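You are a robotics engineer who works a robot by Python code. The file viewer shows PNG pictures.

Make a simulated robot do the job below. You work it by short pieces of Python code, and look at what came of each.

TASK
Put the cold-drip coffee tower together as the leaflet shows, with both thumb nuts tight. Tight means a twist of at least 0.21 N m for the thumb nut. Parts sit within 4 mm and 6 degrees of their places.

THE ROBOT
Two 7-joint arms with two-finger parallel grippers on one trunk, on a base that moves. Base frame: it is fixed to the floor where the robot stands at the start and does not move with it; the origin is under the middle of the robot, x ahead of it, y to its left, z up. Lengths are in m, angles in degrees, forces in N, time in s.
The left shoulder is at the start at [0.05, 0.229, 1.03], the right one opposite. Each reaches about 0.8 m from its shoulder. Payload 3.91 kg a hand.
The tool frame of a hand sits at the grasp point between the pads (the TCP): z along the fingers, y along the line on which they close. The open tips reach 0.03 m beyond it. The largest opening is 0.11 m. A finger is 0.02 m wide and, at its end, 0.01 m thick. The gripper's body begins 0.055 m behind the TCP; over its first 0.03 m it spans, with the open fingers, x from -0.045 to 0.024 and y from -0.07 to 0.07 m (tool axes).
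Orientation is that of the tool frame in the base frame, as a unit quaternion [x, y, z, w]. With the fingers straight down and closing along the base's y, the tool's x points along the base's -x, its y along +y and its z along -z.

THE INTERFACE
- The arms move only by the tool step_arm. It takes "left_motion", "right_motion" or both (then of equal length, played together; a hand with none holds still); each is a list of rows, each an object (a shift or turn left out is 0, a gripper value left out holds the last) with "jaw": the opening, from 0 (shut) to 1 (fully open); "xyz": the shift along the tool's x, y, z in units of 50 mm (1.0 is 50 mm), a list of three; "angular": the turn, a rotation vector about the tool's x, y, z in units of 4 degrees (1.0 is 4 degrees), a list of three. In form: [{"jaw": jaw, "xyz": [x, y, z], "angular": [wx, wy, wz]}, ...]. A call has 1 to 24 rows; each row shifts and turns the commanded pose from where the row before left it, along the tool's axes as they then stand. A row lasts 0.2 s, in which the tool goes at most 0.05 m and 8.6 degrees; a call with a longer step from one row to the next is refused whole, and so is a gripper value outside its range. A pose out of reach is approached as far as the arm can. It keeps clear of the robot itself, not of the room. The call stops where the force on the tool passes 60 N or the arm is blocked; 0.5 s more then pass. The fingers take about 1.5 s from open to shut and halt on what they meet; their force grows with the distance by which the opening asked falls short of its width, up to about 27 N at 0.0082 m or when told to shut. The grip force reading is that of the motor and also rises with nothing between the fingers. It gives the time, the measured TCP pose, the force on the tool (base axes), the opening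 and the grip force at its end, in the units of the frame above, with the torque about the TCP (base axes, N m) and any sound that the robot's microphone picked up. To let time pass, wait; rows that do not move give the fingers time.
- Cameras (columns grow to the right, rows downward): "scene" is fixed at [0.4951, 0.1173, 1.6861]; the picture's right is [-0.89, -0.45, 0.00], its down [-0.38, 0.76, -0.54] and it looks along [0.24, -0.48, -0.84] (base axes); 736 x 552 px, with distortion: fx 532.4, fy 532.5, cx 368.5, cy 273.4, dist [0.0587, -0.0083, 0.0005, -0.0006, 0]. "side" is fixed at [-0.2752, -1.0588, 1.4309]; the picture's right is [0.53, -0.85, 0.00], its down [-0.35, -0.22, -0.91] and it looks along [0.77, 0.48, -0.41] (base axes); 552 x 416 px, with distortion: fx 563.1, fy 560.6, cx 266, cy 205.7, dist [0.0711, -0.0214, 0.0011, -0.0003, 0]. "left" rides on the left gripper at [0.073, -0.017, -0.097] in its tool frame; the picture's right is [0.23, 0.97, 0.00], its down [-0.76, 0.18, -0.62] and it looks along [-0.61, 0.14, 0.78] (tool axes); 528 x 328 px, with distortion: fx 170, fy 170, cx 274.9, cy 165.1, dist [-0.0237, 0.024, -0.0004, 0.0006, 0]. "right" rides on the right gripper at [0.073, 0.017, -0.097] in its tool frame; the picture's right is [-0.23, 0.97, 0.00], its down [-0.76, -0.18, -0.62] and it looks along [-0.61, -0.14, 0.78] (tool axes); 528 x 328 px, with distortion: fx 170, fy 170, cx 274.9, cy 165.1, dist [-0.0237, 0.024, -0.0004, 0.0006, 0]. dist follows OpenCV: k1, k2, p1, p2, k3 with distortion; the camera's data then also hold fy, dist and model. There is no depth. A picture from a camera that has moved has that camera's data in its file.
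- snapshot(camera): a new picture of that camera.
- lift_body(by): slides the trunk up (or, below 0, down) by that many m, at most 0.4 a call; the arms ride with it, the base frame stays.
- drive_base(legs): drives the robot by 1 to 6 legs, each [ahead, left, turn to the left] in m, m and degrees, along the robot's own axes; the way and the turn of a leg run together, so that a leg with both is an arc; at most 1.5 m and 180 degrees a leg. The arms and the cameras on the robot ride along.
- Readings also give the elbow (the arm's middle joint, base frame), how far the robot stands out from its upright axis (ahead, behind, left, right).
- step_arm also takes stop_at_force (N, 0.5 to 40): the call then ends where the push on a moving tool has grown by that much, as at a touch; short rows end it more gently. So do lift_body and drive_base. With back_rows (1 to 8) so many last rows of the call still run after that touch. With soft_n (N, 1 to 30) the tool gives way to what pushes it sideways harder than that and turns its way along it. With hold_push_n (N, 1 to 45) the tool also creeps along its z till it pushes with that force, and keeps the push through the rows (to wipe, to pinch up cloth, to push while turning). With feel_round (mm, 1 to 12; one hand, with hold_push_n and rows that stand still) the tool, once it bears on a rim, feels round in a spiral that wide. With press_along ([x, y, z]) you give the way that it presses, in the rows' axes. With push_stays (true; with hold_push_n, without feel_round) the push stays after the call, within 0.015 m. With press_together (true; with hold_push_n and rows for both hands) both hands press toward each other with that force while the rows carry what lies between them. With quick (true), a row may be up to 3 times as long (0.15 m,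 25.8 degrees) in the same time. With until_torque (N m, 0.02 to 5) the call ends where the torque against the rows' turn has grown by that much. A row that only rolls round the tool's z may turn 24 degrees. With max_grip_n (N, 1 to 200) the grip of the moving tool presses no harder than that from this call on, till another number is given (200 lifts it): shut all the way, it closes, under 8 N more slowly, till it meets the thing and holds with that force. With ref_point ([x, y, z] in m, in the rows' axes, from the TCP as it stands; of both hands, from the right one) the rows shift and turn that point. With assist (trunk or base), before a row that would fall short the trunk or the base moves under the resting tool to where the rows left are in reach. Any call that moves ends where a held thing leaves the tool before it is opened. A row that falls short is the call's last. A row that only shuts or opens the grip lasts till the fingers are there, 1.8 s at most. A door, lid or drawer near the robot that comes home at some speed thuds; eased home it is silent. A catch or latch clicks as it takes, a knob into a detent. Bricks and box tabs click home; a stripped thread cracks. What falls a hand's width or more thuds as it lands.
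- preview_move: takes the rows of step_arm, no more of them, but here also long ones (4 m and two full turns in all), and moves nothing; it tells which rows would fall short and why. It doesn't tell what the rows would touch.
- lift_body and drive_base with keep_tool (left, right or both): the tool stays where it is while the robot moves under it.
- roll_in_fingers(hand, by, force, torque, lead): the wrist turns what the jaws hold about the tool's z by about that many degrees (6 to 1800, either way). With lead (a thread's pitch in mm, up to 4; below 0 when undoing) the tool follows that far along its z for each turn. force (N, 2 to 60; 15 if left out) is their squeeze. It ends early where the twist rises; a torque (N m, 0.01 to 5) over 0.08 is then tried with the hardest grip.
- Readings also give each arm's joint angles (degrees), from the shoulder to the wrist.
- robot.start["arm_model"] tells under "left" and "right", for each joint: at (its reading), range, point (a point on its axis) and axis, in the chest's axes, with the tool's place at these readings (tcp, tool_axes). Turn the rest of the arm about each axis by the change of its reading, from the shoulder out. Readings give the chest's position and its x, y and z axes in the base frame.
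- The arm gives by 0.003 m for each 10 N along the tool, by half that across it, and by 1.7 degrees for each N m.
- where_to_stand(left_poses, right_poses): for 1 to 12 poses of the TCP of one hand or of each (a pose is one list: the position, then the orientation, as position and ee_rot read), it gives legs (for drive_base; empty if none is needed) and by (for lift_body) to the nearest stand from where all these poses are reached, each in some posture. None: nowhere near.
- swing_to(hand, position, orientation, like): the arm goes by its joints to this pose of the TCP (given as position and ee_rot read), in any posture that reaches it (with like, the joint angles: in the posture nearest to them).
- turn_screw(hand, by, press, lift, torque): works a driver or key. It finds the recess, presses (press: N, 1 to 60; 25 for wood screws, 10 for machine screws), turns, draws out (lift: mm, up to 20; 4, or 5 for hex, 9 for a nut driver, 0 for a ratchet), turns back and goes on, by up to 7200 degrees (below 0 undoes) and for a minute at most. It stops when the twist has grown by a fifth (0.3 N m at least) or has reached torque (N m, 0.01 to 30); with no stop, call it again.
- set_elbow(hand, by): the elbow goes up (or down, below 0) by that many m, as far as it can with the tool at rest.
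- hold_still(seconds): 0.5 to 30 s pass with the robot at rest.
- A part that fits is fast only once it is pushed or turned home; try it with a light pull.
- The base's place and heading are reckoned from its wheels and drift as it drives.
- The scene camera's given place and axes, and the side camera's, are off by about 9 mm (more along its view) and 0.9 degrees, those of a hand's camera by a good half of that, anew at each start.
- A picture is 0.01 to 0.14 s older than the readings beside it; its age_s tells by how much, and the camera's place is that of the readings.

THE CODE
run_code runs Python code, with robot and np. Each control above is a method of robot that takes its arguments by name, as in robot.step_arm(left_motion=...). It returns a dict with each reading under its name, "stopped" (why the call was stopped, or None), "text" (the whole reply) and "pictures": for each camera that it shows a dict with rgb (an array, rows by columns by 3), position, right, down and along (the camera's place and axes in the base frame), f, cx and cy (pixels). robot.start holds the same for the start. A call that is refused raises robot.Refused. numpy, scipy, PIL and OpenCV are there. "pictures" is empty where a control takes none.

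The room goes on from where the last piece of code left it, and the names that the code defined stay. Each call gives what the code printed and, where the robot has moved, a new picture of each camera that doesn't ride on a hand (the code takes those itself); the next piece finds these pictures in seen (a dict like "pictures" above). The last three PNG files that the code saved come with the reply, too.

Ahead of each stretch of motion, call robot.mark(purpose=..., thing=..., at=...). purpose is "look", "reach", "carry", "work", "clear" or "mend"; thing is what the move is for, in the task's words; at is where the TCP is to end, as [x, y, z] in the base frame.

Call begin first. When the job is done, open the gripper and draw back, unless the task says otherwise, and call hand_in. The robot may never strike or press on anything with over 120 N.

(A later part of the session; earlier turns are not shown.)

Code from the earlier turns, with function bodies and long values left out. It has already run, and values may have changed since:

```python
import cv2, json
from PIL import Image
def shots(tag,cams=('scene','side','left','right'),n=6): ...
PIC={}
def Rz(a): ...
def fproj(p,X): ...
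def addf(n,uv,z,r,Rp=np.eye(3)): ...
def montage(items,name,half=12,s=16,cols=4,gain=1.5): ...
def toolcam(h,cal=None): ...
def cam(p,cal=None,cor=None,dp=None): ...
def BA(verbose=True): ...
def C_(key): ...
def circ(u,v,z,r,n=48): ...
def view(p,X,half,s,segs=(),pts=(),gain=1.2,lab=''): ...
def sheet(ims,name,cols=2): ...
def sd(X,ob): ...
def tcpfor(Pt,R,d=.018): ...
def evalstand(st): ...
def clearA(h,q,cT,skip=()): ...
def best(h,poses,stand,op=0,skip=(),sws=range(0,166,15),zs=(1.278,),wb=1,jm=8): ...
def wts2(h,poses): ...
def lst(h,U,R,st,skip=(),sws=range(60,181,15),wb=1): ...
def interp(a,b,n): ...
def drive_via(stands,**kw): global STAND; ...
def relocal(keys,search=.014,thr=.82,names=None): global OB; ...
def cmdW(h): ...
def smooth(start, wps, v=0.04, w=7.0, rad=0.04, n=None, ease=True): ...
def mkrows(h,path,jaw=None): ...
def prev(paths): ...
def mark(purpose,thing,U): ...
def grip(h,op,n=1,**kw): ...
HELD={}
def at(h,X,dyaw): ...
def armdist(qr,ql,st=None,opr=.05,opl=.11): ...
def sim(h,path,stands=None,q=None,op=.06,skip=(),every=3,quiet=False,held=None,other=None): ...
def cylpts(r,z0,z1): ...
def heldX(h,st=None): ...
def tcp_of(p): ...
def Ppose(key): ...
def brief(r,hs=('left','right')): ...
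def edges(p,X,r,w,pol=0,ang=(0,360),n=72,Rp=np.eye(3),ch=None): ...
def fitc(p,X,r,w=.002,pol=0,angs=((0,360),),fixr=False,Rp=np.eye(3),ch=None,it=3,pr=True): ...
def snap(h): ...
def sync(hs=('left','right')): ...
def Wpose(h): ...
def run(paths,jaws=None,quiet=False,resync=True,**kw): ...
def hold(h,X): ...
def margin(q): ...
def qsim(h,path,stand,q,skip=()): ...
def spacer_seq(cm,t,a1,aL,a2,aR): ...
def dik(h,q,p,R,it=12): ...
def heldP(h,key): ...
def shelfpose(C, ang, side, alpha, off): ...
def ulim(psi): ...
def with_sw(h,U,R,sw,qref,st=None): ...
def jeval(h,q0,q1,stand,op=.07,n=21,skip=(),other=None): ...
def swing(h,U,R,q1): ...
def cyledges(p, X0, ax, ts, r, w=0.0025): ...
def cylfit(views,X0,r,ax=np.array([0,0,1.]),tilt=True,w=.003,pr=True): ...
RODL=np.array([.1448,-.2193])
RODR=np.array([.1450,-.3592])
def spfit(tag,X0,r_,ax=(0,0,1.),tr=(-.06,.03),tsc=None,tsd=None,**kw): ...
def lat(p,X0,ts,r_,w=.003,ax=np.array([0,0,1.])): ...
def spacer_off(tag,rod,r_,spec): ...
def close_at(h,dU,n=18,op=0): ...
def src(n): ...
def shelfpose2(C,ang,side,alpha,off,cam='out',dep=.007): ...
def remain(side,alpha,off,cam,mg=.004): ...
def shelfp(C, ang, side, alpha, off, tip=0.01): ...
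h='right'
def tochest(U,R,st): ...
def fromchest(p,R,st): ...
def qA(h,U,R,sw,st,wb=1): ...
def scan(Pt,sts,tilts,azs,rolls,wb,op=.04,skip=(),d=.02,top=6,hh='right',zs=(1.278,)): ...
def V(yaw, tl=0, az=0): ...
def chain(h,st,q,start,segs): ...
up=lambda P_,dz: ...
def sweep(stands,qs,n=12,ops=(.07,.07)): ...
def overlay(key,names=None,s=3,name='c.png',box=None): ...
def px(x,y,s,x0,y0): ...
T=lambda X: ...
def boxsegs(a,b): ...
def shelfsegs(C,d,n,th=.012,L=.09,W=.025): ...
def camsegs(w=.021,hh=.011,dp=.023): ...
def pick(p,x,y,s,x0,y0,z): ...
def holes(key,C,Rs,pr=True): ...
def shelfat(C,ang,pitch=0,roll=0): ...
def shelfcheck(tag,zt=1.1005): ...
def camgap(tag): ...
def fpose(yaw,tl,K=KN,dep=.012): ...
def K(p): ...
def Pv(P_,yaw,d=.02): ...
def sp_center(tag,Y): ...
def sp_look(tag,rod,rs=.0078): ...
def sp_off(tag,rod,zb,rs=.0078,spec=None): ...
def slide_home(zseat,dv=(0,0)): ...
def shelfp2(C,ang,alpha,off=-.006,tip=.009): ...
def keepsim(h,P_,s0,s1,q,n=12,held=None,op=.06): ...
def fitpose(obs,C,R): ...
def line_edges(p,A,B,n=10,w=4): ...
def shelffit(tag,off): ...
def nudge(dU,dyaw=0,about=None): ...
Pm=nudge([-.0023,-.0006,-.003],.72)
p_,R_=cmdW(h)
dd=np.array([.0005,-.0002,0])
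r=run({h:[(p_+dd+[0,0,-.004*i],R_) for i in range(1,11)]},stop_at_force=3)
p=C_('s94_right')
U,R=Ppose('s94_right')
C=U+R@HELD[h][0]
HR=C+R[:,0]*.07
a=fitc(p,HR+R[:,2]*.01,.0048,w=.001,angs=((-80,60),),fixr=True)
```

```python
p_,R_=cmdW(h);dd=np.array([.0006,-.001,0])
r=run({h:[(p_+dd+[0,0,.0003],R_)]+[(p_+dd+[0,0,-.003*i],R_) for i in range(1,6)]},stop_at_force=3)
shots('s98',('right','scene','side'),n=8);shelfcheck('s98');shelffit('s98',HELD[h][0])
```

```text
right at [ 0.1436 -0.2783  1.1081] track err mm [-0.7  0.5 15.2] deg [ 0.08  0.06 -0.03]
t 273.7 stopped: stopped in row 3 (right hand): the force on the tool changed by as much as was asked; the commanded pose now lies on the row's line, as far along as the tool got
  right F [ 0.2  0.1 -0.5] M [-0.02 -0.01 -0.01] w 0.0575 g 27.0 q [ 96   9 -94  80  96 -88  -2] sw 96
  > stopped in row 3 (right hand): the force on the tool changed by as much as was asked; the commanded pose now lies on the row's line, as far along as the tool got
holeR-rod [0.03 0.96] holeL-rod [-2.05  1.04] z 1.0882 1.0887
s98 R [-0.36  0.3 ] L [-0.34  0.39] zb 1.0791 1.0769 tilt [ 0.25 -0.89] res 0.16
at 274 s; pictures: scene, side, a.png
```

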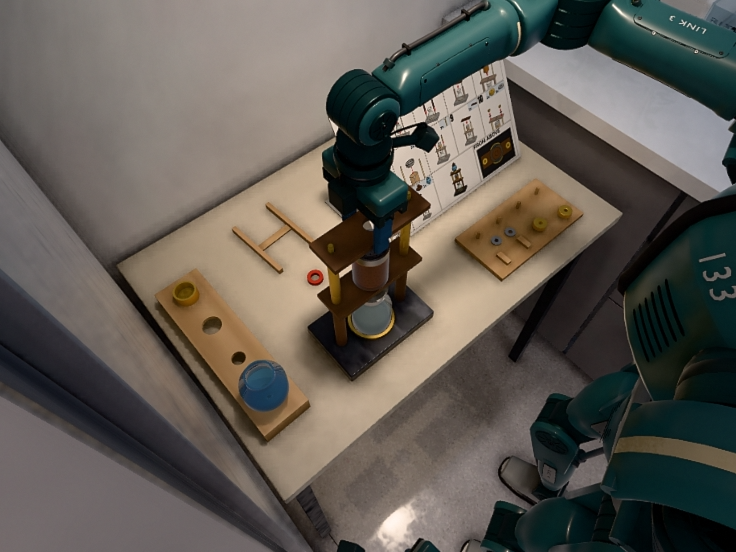

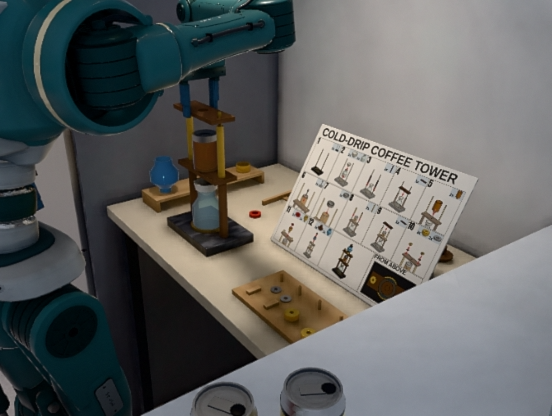

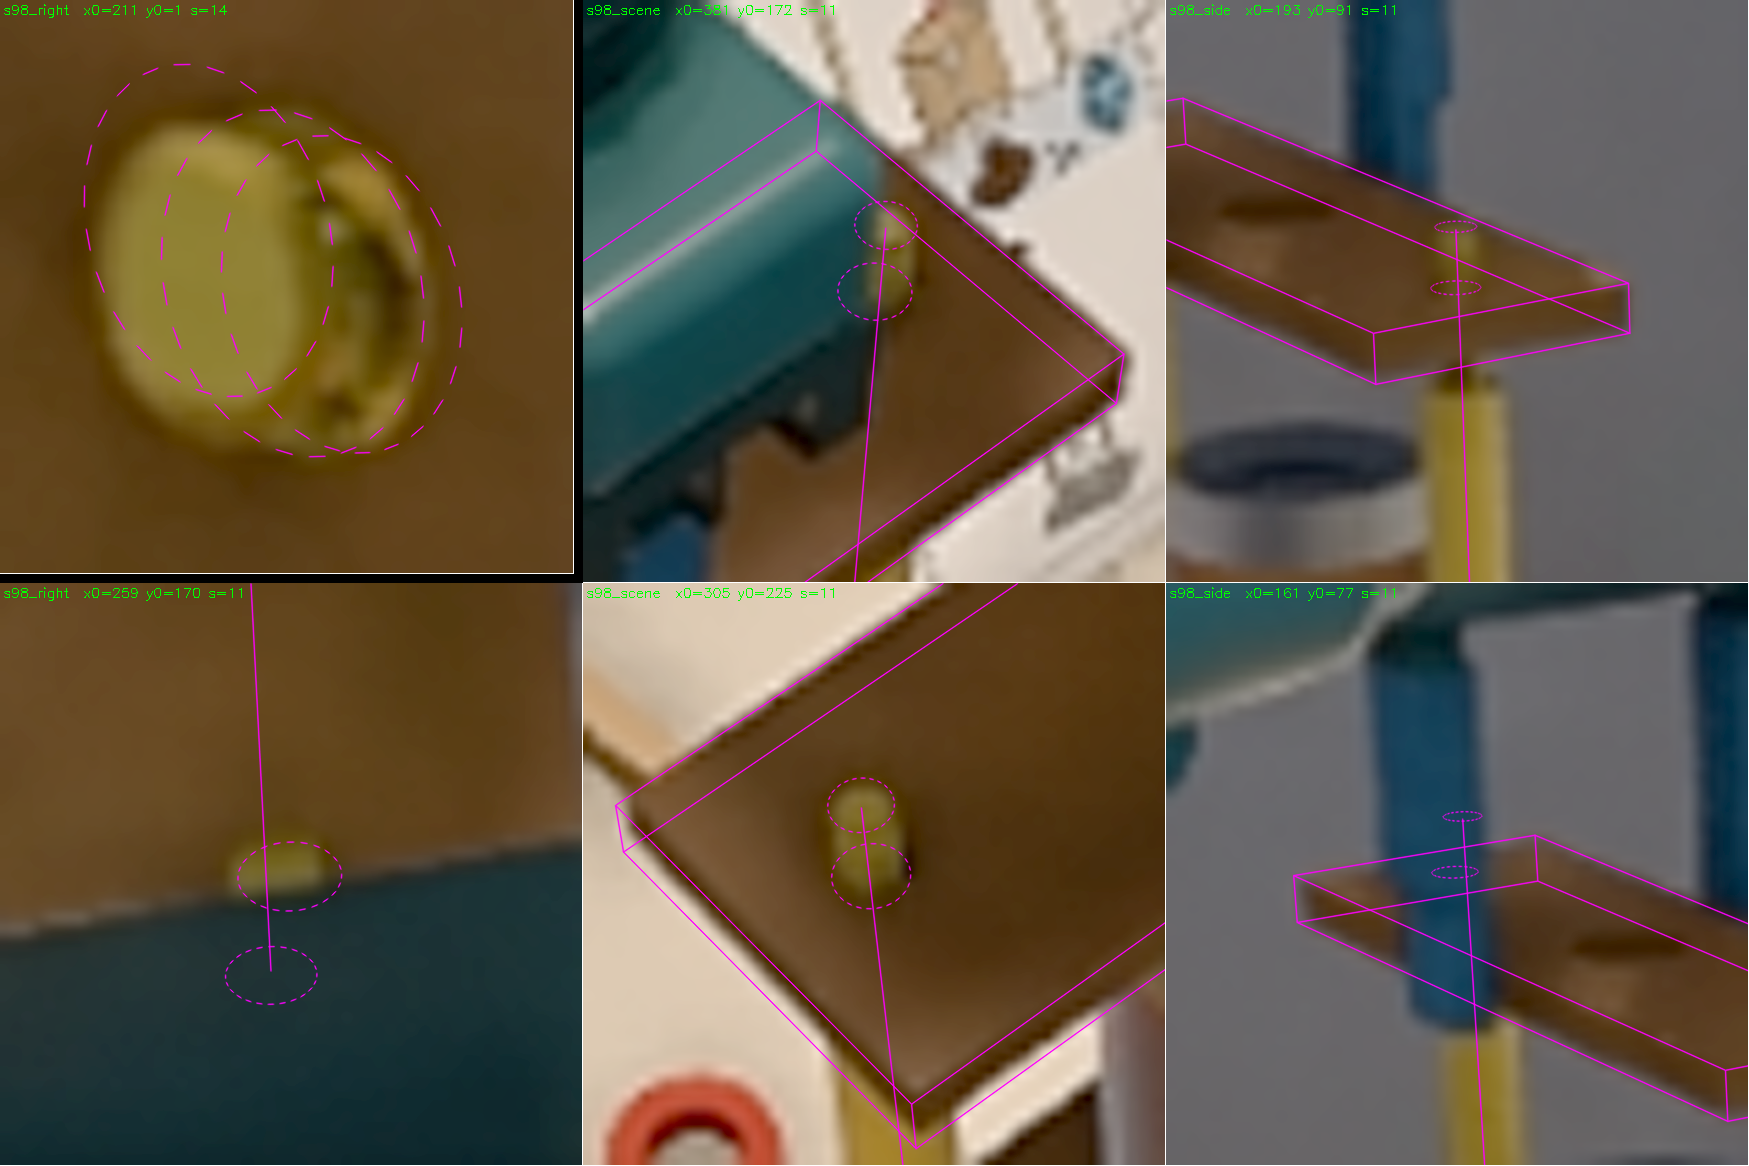

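```python
t='s98';p=C_(t+'_right');U,R=Ppose(t+'_right')
a=fitc(p,[*RODR,1.1005],.0033,w=.0016,angs=((-120,100),));a=fitc(p,a[0],a[1],w=.0007,angs=((-120,100),));print('rod top in tool',(R.T@(a[0]-U)).round(4))
ims=[]
for t in('s96','s97','s98','s43','s44'):
    U,R=Ppose(t+'_right');off=HELD[h][0] if t>'s9' else np.array([.0102,0,.0205]);ims.append(view(C_(t+'_right'),U+R@(off+[-.07,0,0]),10,20,gain=2.2))
for t in('s96','s97','s98','s43','s44'): ims.append(view(C_(t+'_scene'),[*RODL,1.088 if t!='s44' else 1.072],10,20,gain=2.2))
sheet(ims,'a.png',5)
```

```text
fit s98 right [ 0.1455 -0.3583  1.1005] r 0.0034 mad mm 0.09 44
   fit s98 right [ 0.1455 -0.3583  1.1005] r 0.0034 mad mm 0.09 44
rod top in tool [ 0.0801 -0.0006  0.0073]
at 274 s; pictures: none, as the robot has not moved
```

View a.png

```text
The path a.png is not an absolute path, it should start with `/`. Maybe you meant /a.png?
```

```python
sheet(ims,'b.png',5)
import os;print(os.getcwd())
```

```text
/workdir/runs/start0
at 274 s; pictures: none, as the robot has not moved
```

```python
sheet([ims[i] for i in(0,1,2,4,5,6,7,9)],'b.png',4)
```

```text
at 274 s; pictures: b.png
```

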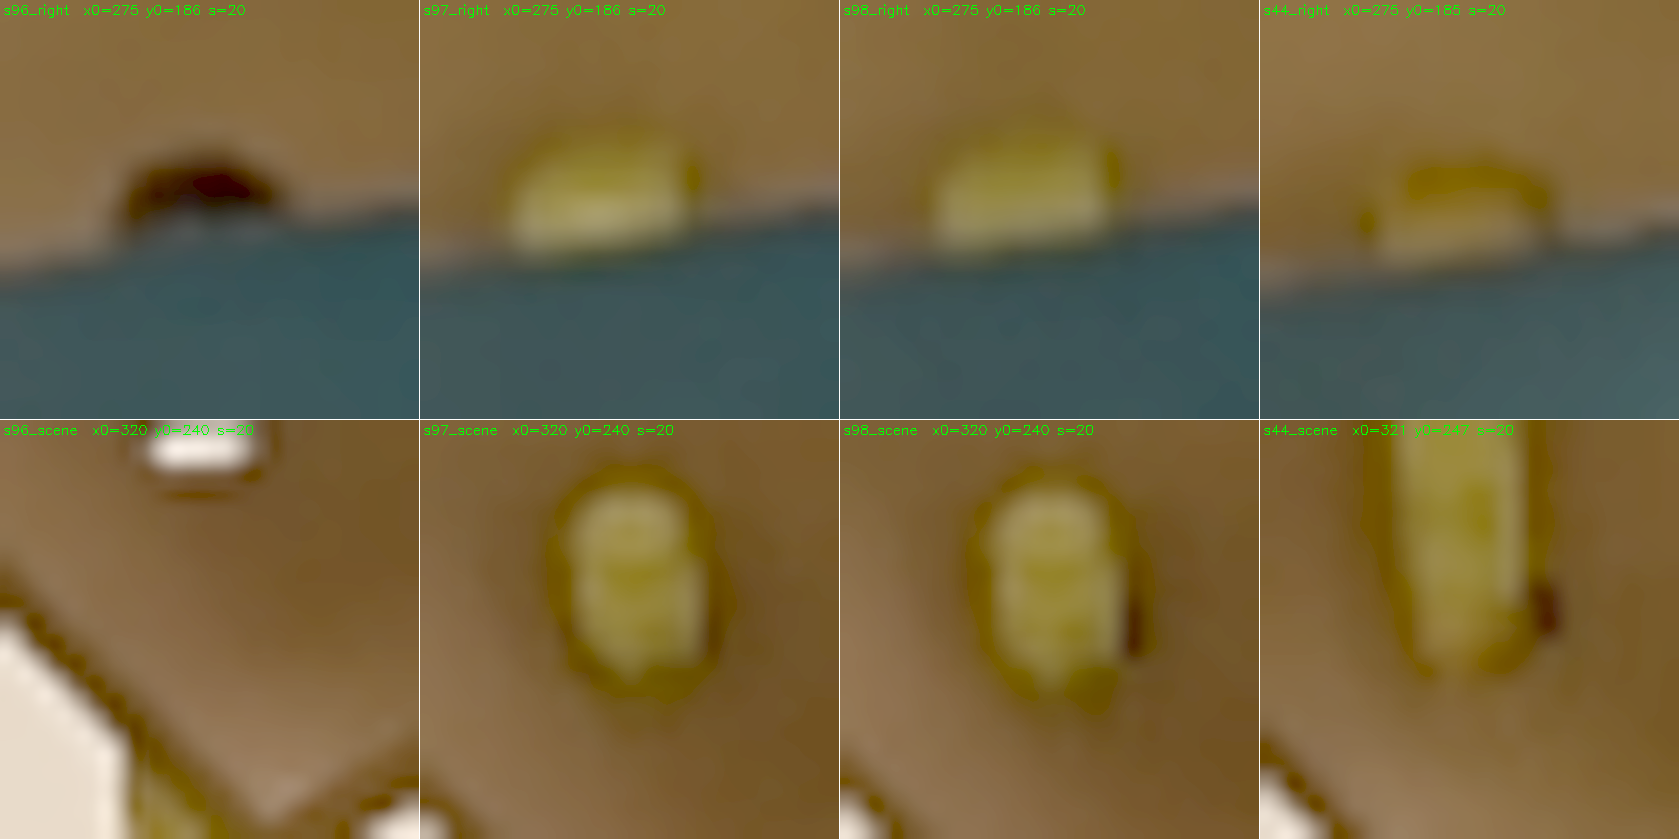

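```python
import inspect
h='right'
print(cmdW(h)[0],Wpose(h)[0])
P1=nudge([.0008,0,.0005],-0.2)
mark('carry','second shelf',P1[0]-[0,0,.0095])
r=run({h:[P1]},resync=False)
p_,R_=cmdW(h)
r=run({h:[(p_-[0,0,.003*k],R_) for k in (1,2,3,4)]},stop_at_force=3,resync=False)
shots('s99');shelfcheck('s99');shelffit('s99',HELD[h][0])
```

```text
[ 0.1436 -0.2783  1.1081] [ 0.1436 -0.2783  1.1081]
right at [ 0.1454 -0.2779  1.1075] track err mm [ 1.   0.4 -1.1] deg [-0.09  0.09  0.24]
t 274.1 stopped: None
  right F [ 0.4 -0.5  0.4] M [ 0.03 -0.03  0.  ] w 0.0575 g 27.0 q [ 96   9 -94  80  96 -88  -2] sw 96
right at [ 0.1442 -0.2793  1.0982] track err mm [-0.2 -1.   1.6] deg [0.13 0.11 0.29]
t 275.8 stopped: stopped in row 4 (right hand): the force on the tool changed by as much as was asked; the commanded pose now lies on the row's line, as far along as the tool got
  right F [ 0.2 -0.7  2.5] M [ 0.08 -0.01 -0.02] w 0.0575 g 26.2 q [ 94   9 -94  80  95 -87  -2] sw 95
  > stopped in row 4 (right hand): the force on the tool changed by as much as was asked; the commanded pose now lies on the row's line, as far along as the tool got
holeR-rod [0.77 0.02] holeL-rod [-1.52  0.1 ] z 1.0782 1.079
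s99 R [1.09 0.33] L [1.05 0.42] zb 1.0689 1.0673 tilt [ 0.68 -0.66] res 0.21
at 276 s; pictures: scene, side, a.png
```

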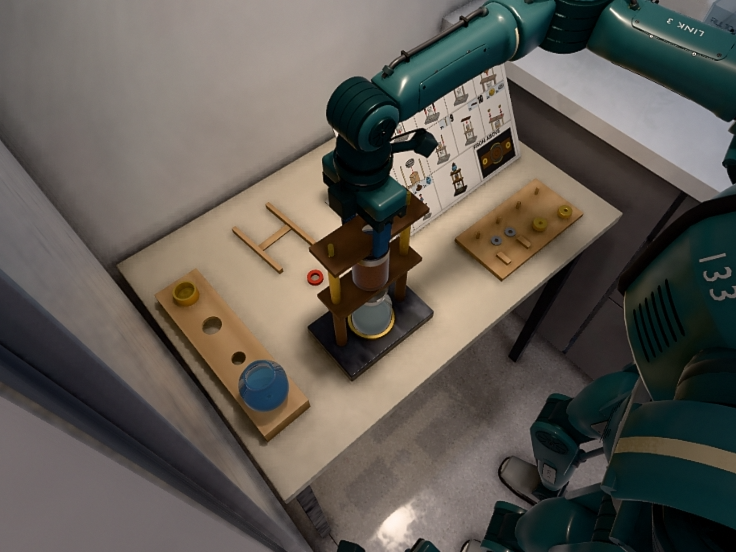

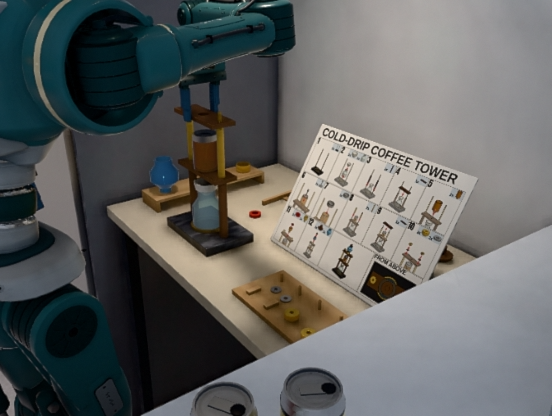

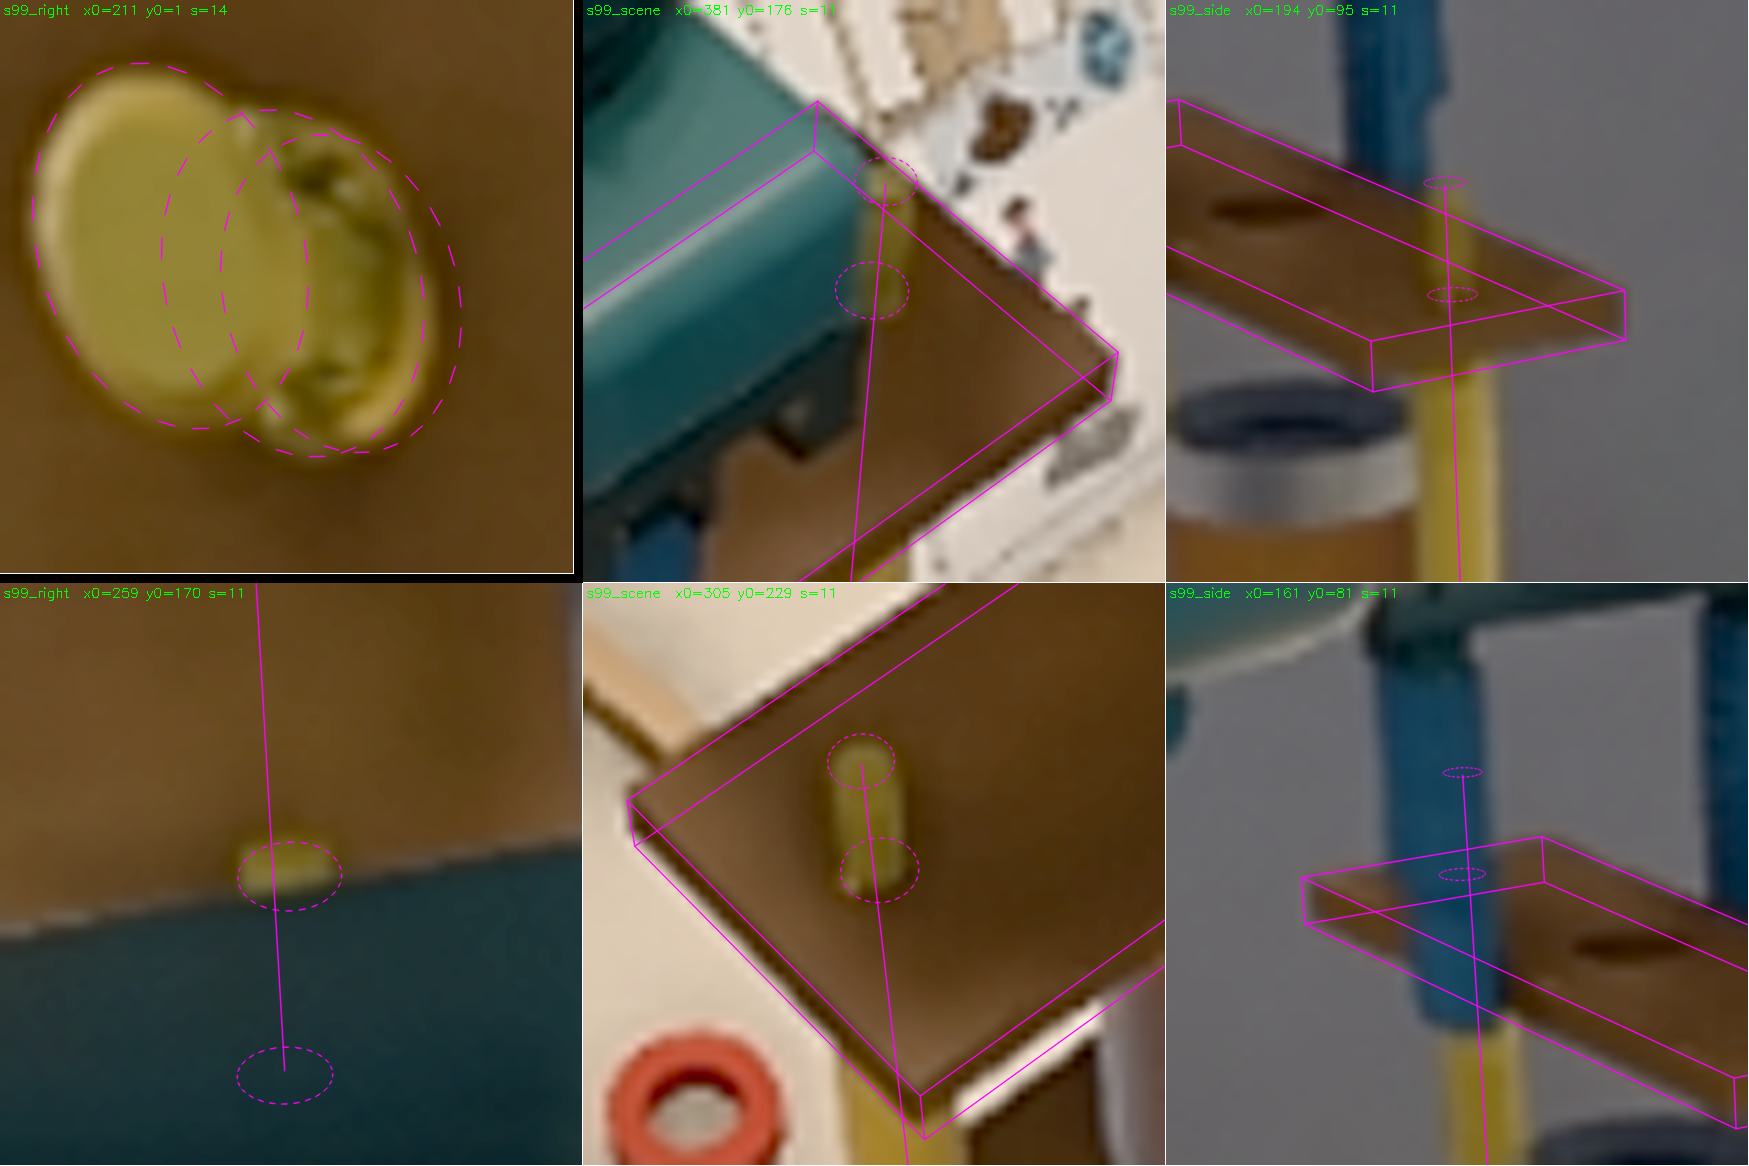

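```python
# pictures that see the washers from close by
W1=np.array([.1199,-.6009,.793]);W2=np.array([.1164,-.638,.793])
c=[]
for k in PIC:
    if PIC[k]['cam'] in('left','right'):
        try:
            p=C_(k);uv=fproj(p,W1)[0];d=np.linalg.norm(W1-p['position'])
            if 0<uv[0]<528 and 0<uv[1]<328 and (W1-p['position'])@p['along']>0: c.append((round(d,3),k,uv.round()))
        except Exception as e: pass
c.sort(key=lambda x:x[0]);print(c[:14])
```

```text
[(np.float64(0.22), 's72_right', array([311., 108.])), (np.float64(0.221), 's73_right', array([311., 108.])), (np.float64(0.224), 's25_right', array([238.,  21.])), (np.float64(0.263), 's83_right', array([353., 147.])), (np.float64(0.263), 's84_right', array([353., 147.])), (np.float64(0.278), 's71_right', array([304.,  95.])), (np.float64(0.285), 's79_right', array([368., 156.])), (np.float64(0.285), 's80_right', array([368., 156.])), (np.float64(0.308), 's82_right', array([341., 130.])), (np.float64(0.332), 's78_right', array([352., 139.])), (np.float64(0.347), 's85_right', array([333., 118.])), (np.float64(0.363), 's81_right', array([323., 103.])), (np.float64(0.469), 's9_right', array([ 89., 271.])), (np.float64(0.469), 's10_right', array([ 90., 270.]))]
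at 276 s; pictures: none, as the robot has not moved
```

```python
N1=np.array([.0882,-.6942,.8045]);N2=np.array([.0759,-.758,.8045])
sg=[circ(*W1,.0105),circ(*W2,.0105),circ(*N1,.013),circ(*N2,.013)]
ims=[view(C_(k),[.105,-.66,.795],75,6,sg) for k in('s72_right','s25_right','s99_scene','s99_side')]
sheet(ims,'a.png',2)
Lf=np.array([.32,-.615,.91]);c=[]
for k in PIC:
    if PIC[k]['cam'] in('left','right'):
        p=C_(k);uv=fproj(p,Lf)[0];d=np.linalg.norm(Lf-p['position'])
        if 0<uv[0]<528 and 0<uv[1]<328 and (Lf-p['position'])@p['along']>0: c.append((round(d,3),k,uv.round()))
c.sort(key=lambda x:x[0]);print(c[:14])
import os;print(os.listdir('.'))
```

```text
[(np.float64(0.242), 's9_right', array([ 91., 319.])), (np.float64(0.243), 's10_right', array([ 94., 318.])), (np.float64(0.253), 's8_right', array([132., 281.])), (np.float64(0.253), 's72_right', array([200., 265.])), (np.float64(0.254), 's73_right', array([199., 263.])), (np.float64(0.28), 's7_right', array([171., 244.])), (np.float64(0.28), 's71_right', array([214., 222.])), (np.float64(0.289), 's83_right', array([257., 281.])), (np.float64(0.289), 's84_right', array([257., 281.])), (np.float64(0.302), 's26_right', array([242., 170.])), (np.float64(0.302), 's27_right', array([242., 171.])), (np.float64(0.305), 's79_right', array([276., 284.])), (np.float64(0.305), 's80_right', array([276., 284.])), (np.float64(0.311), 's33_right', array([325., 153.]))]
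['now.json', '.link', 'left0.png', '.new', 'a.png', '.mark', 'c.png', 'side0.png', '.shown', 'right0.png', 'scene0.png', 'printed.txt', 'pics', 'b.png']
at 276 s; pictures: a.png
```

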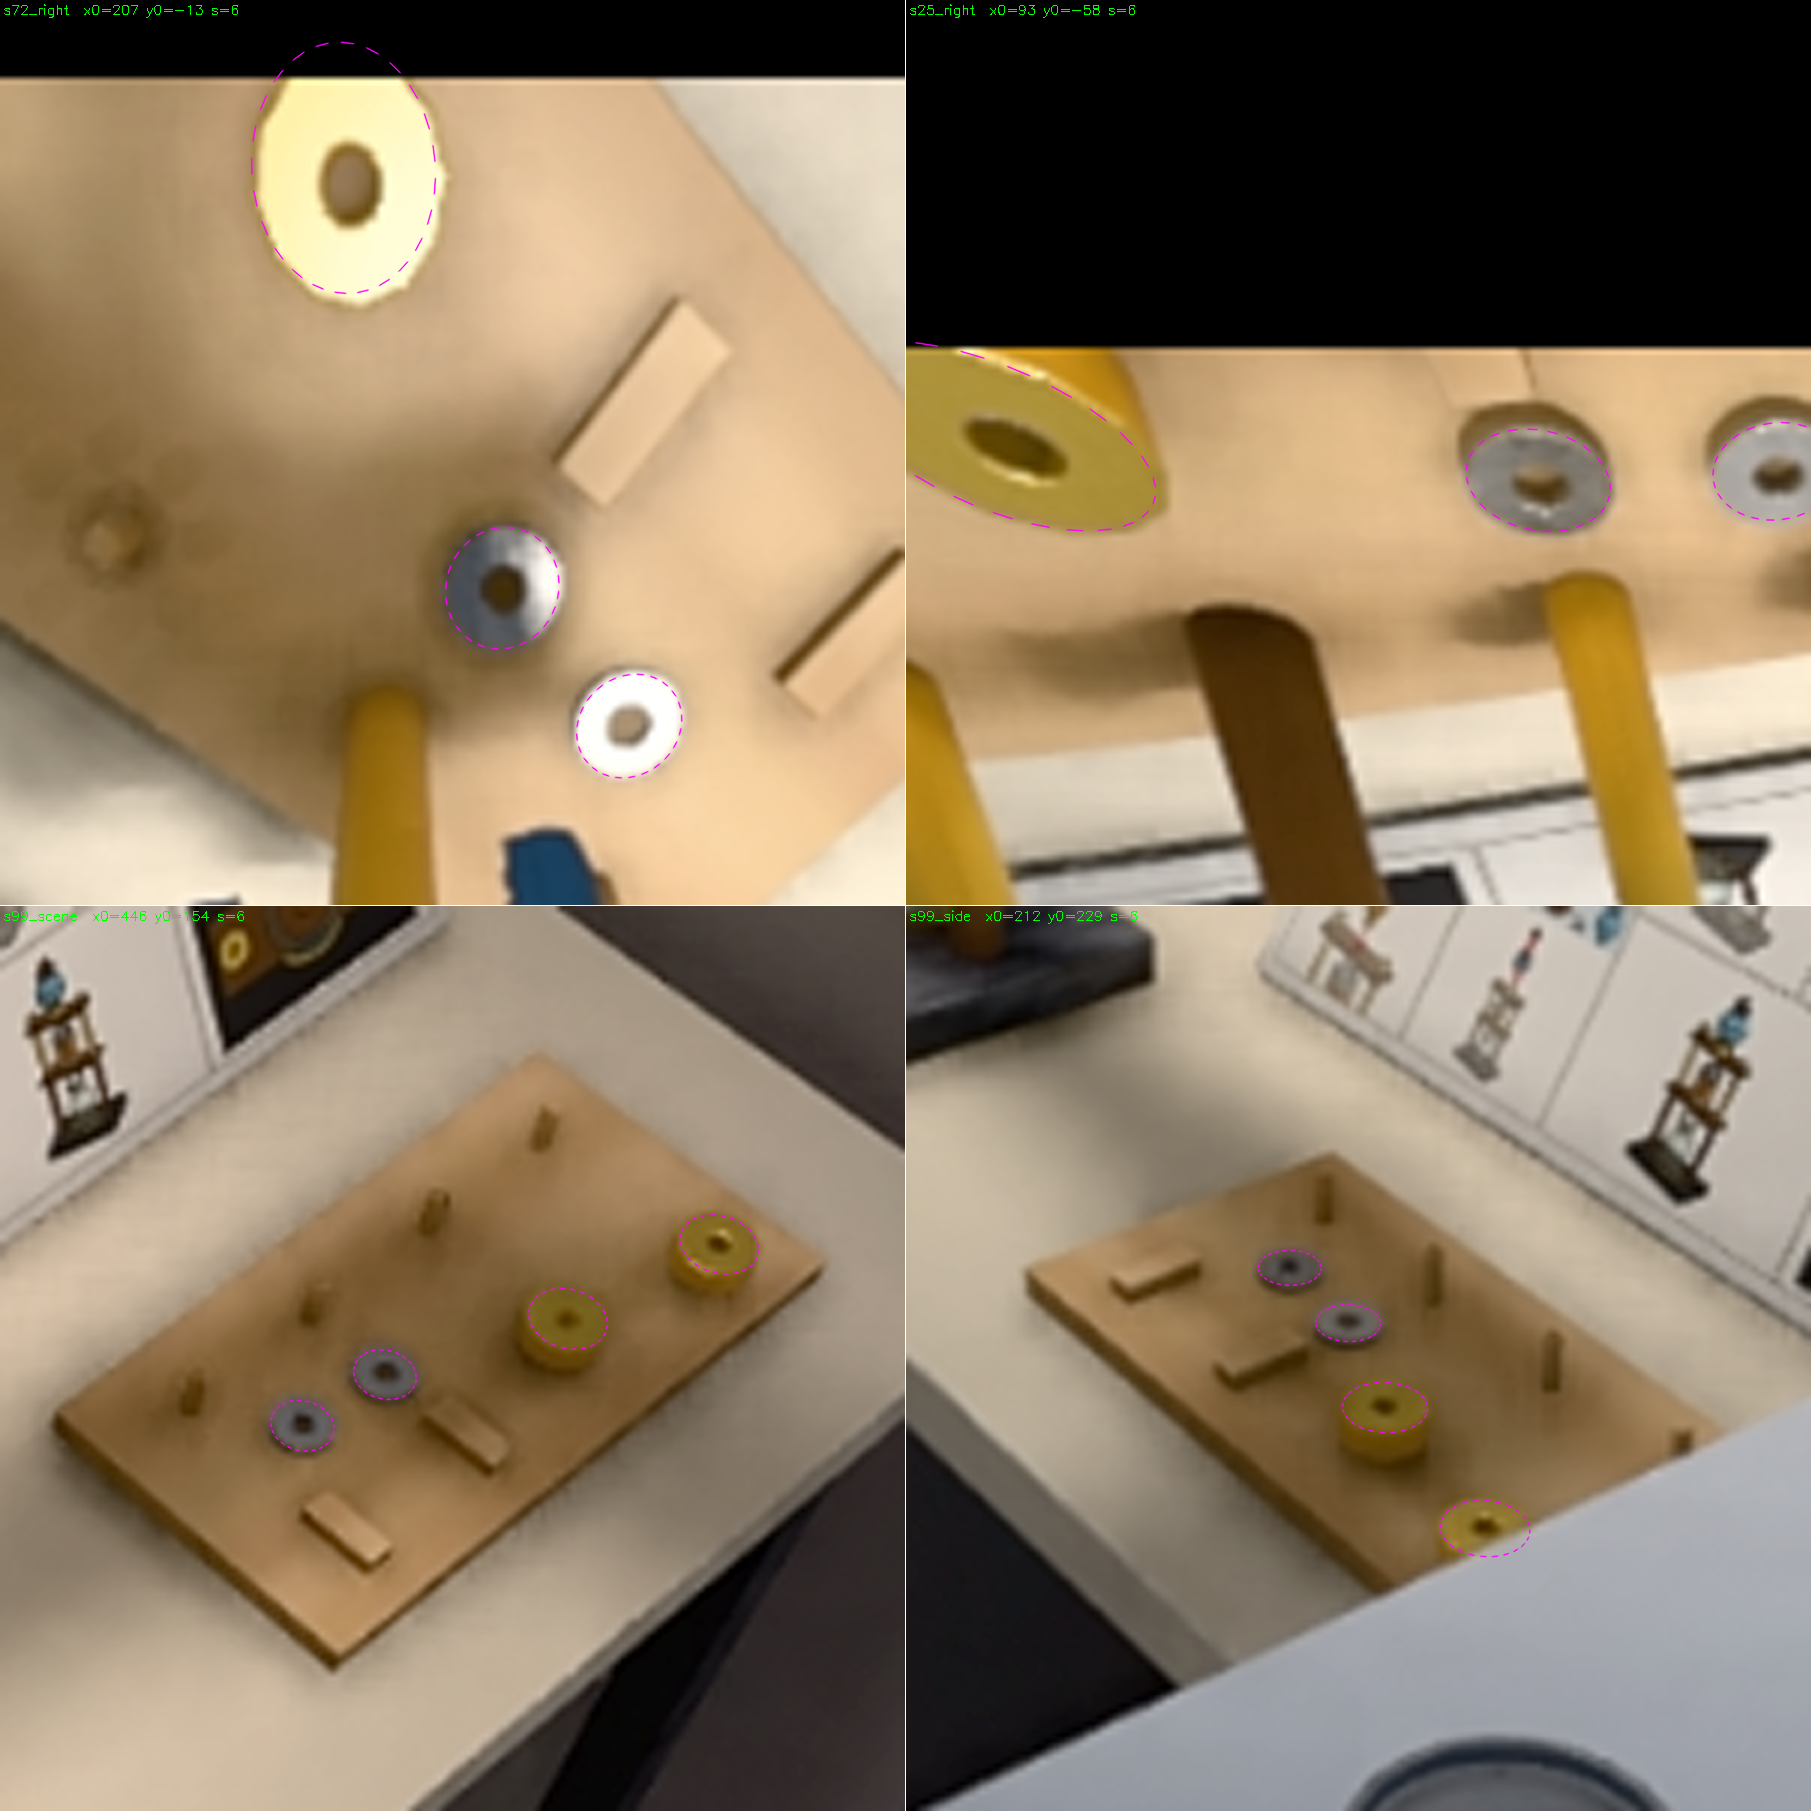

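```python
def leaf(key,s=4200):
    p=C_(key);O=np.array([.396,-.404,1.043]);ex=np.array([0,-1.,0]);ey=np.array([.247-.396,0,.78-1.043]);Ly=np.linalg.norm(ey);ey/=Ly
    xs=np.arange(0,.422,1/s);ys=np.arange(0,Ly,1/s);G=O+xs[None,:,None]*ex+ys[:,None,None]*ey
    uv=fproj(p,G.reshape(-1,3)).reshape(len(ys),len(xs),2).astype(np.float32)
    return cv2.remap(p['rgb'],uv[...,0],uv[...,1],cv2.INTER_CUBIC)
Image.fromarray(leaf('s8_right')).save('a.png');Image.fromarray(leaf('s26_right')).save('b.png');Image.fromarray(leaf('s99_side')).save('c.png')
```

```text
at 276 s; pictures: a.png, b.png, c.png
```

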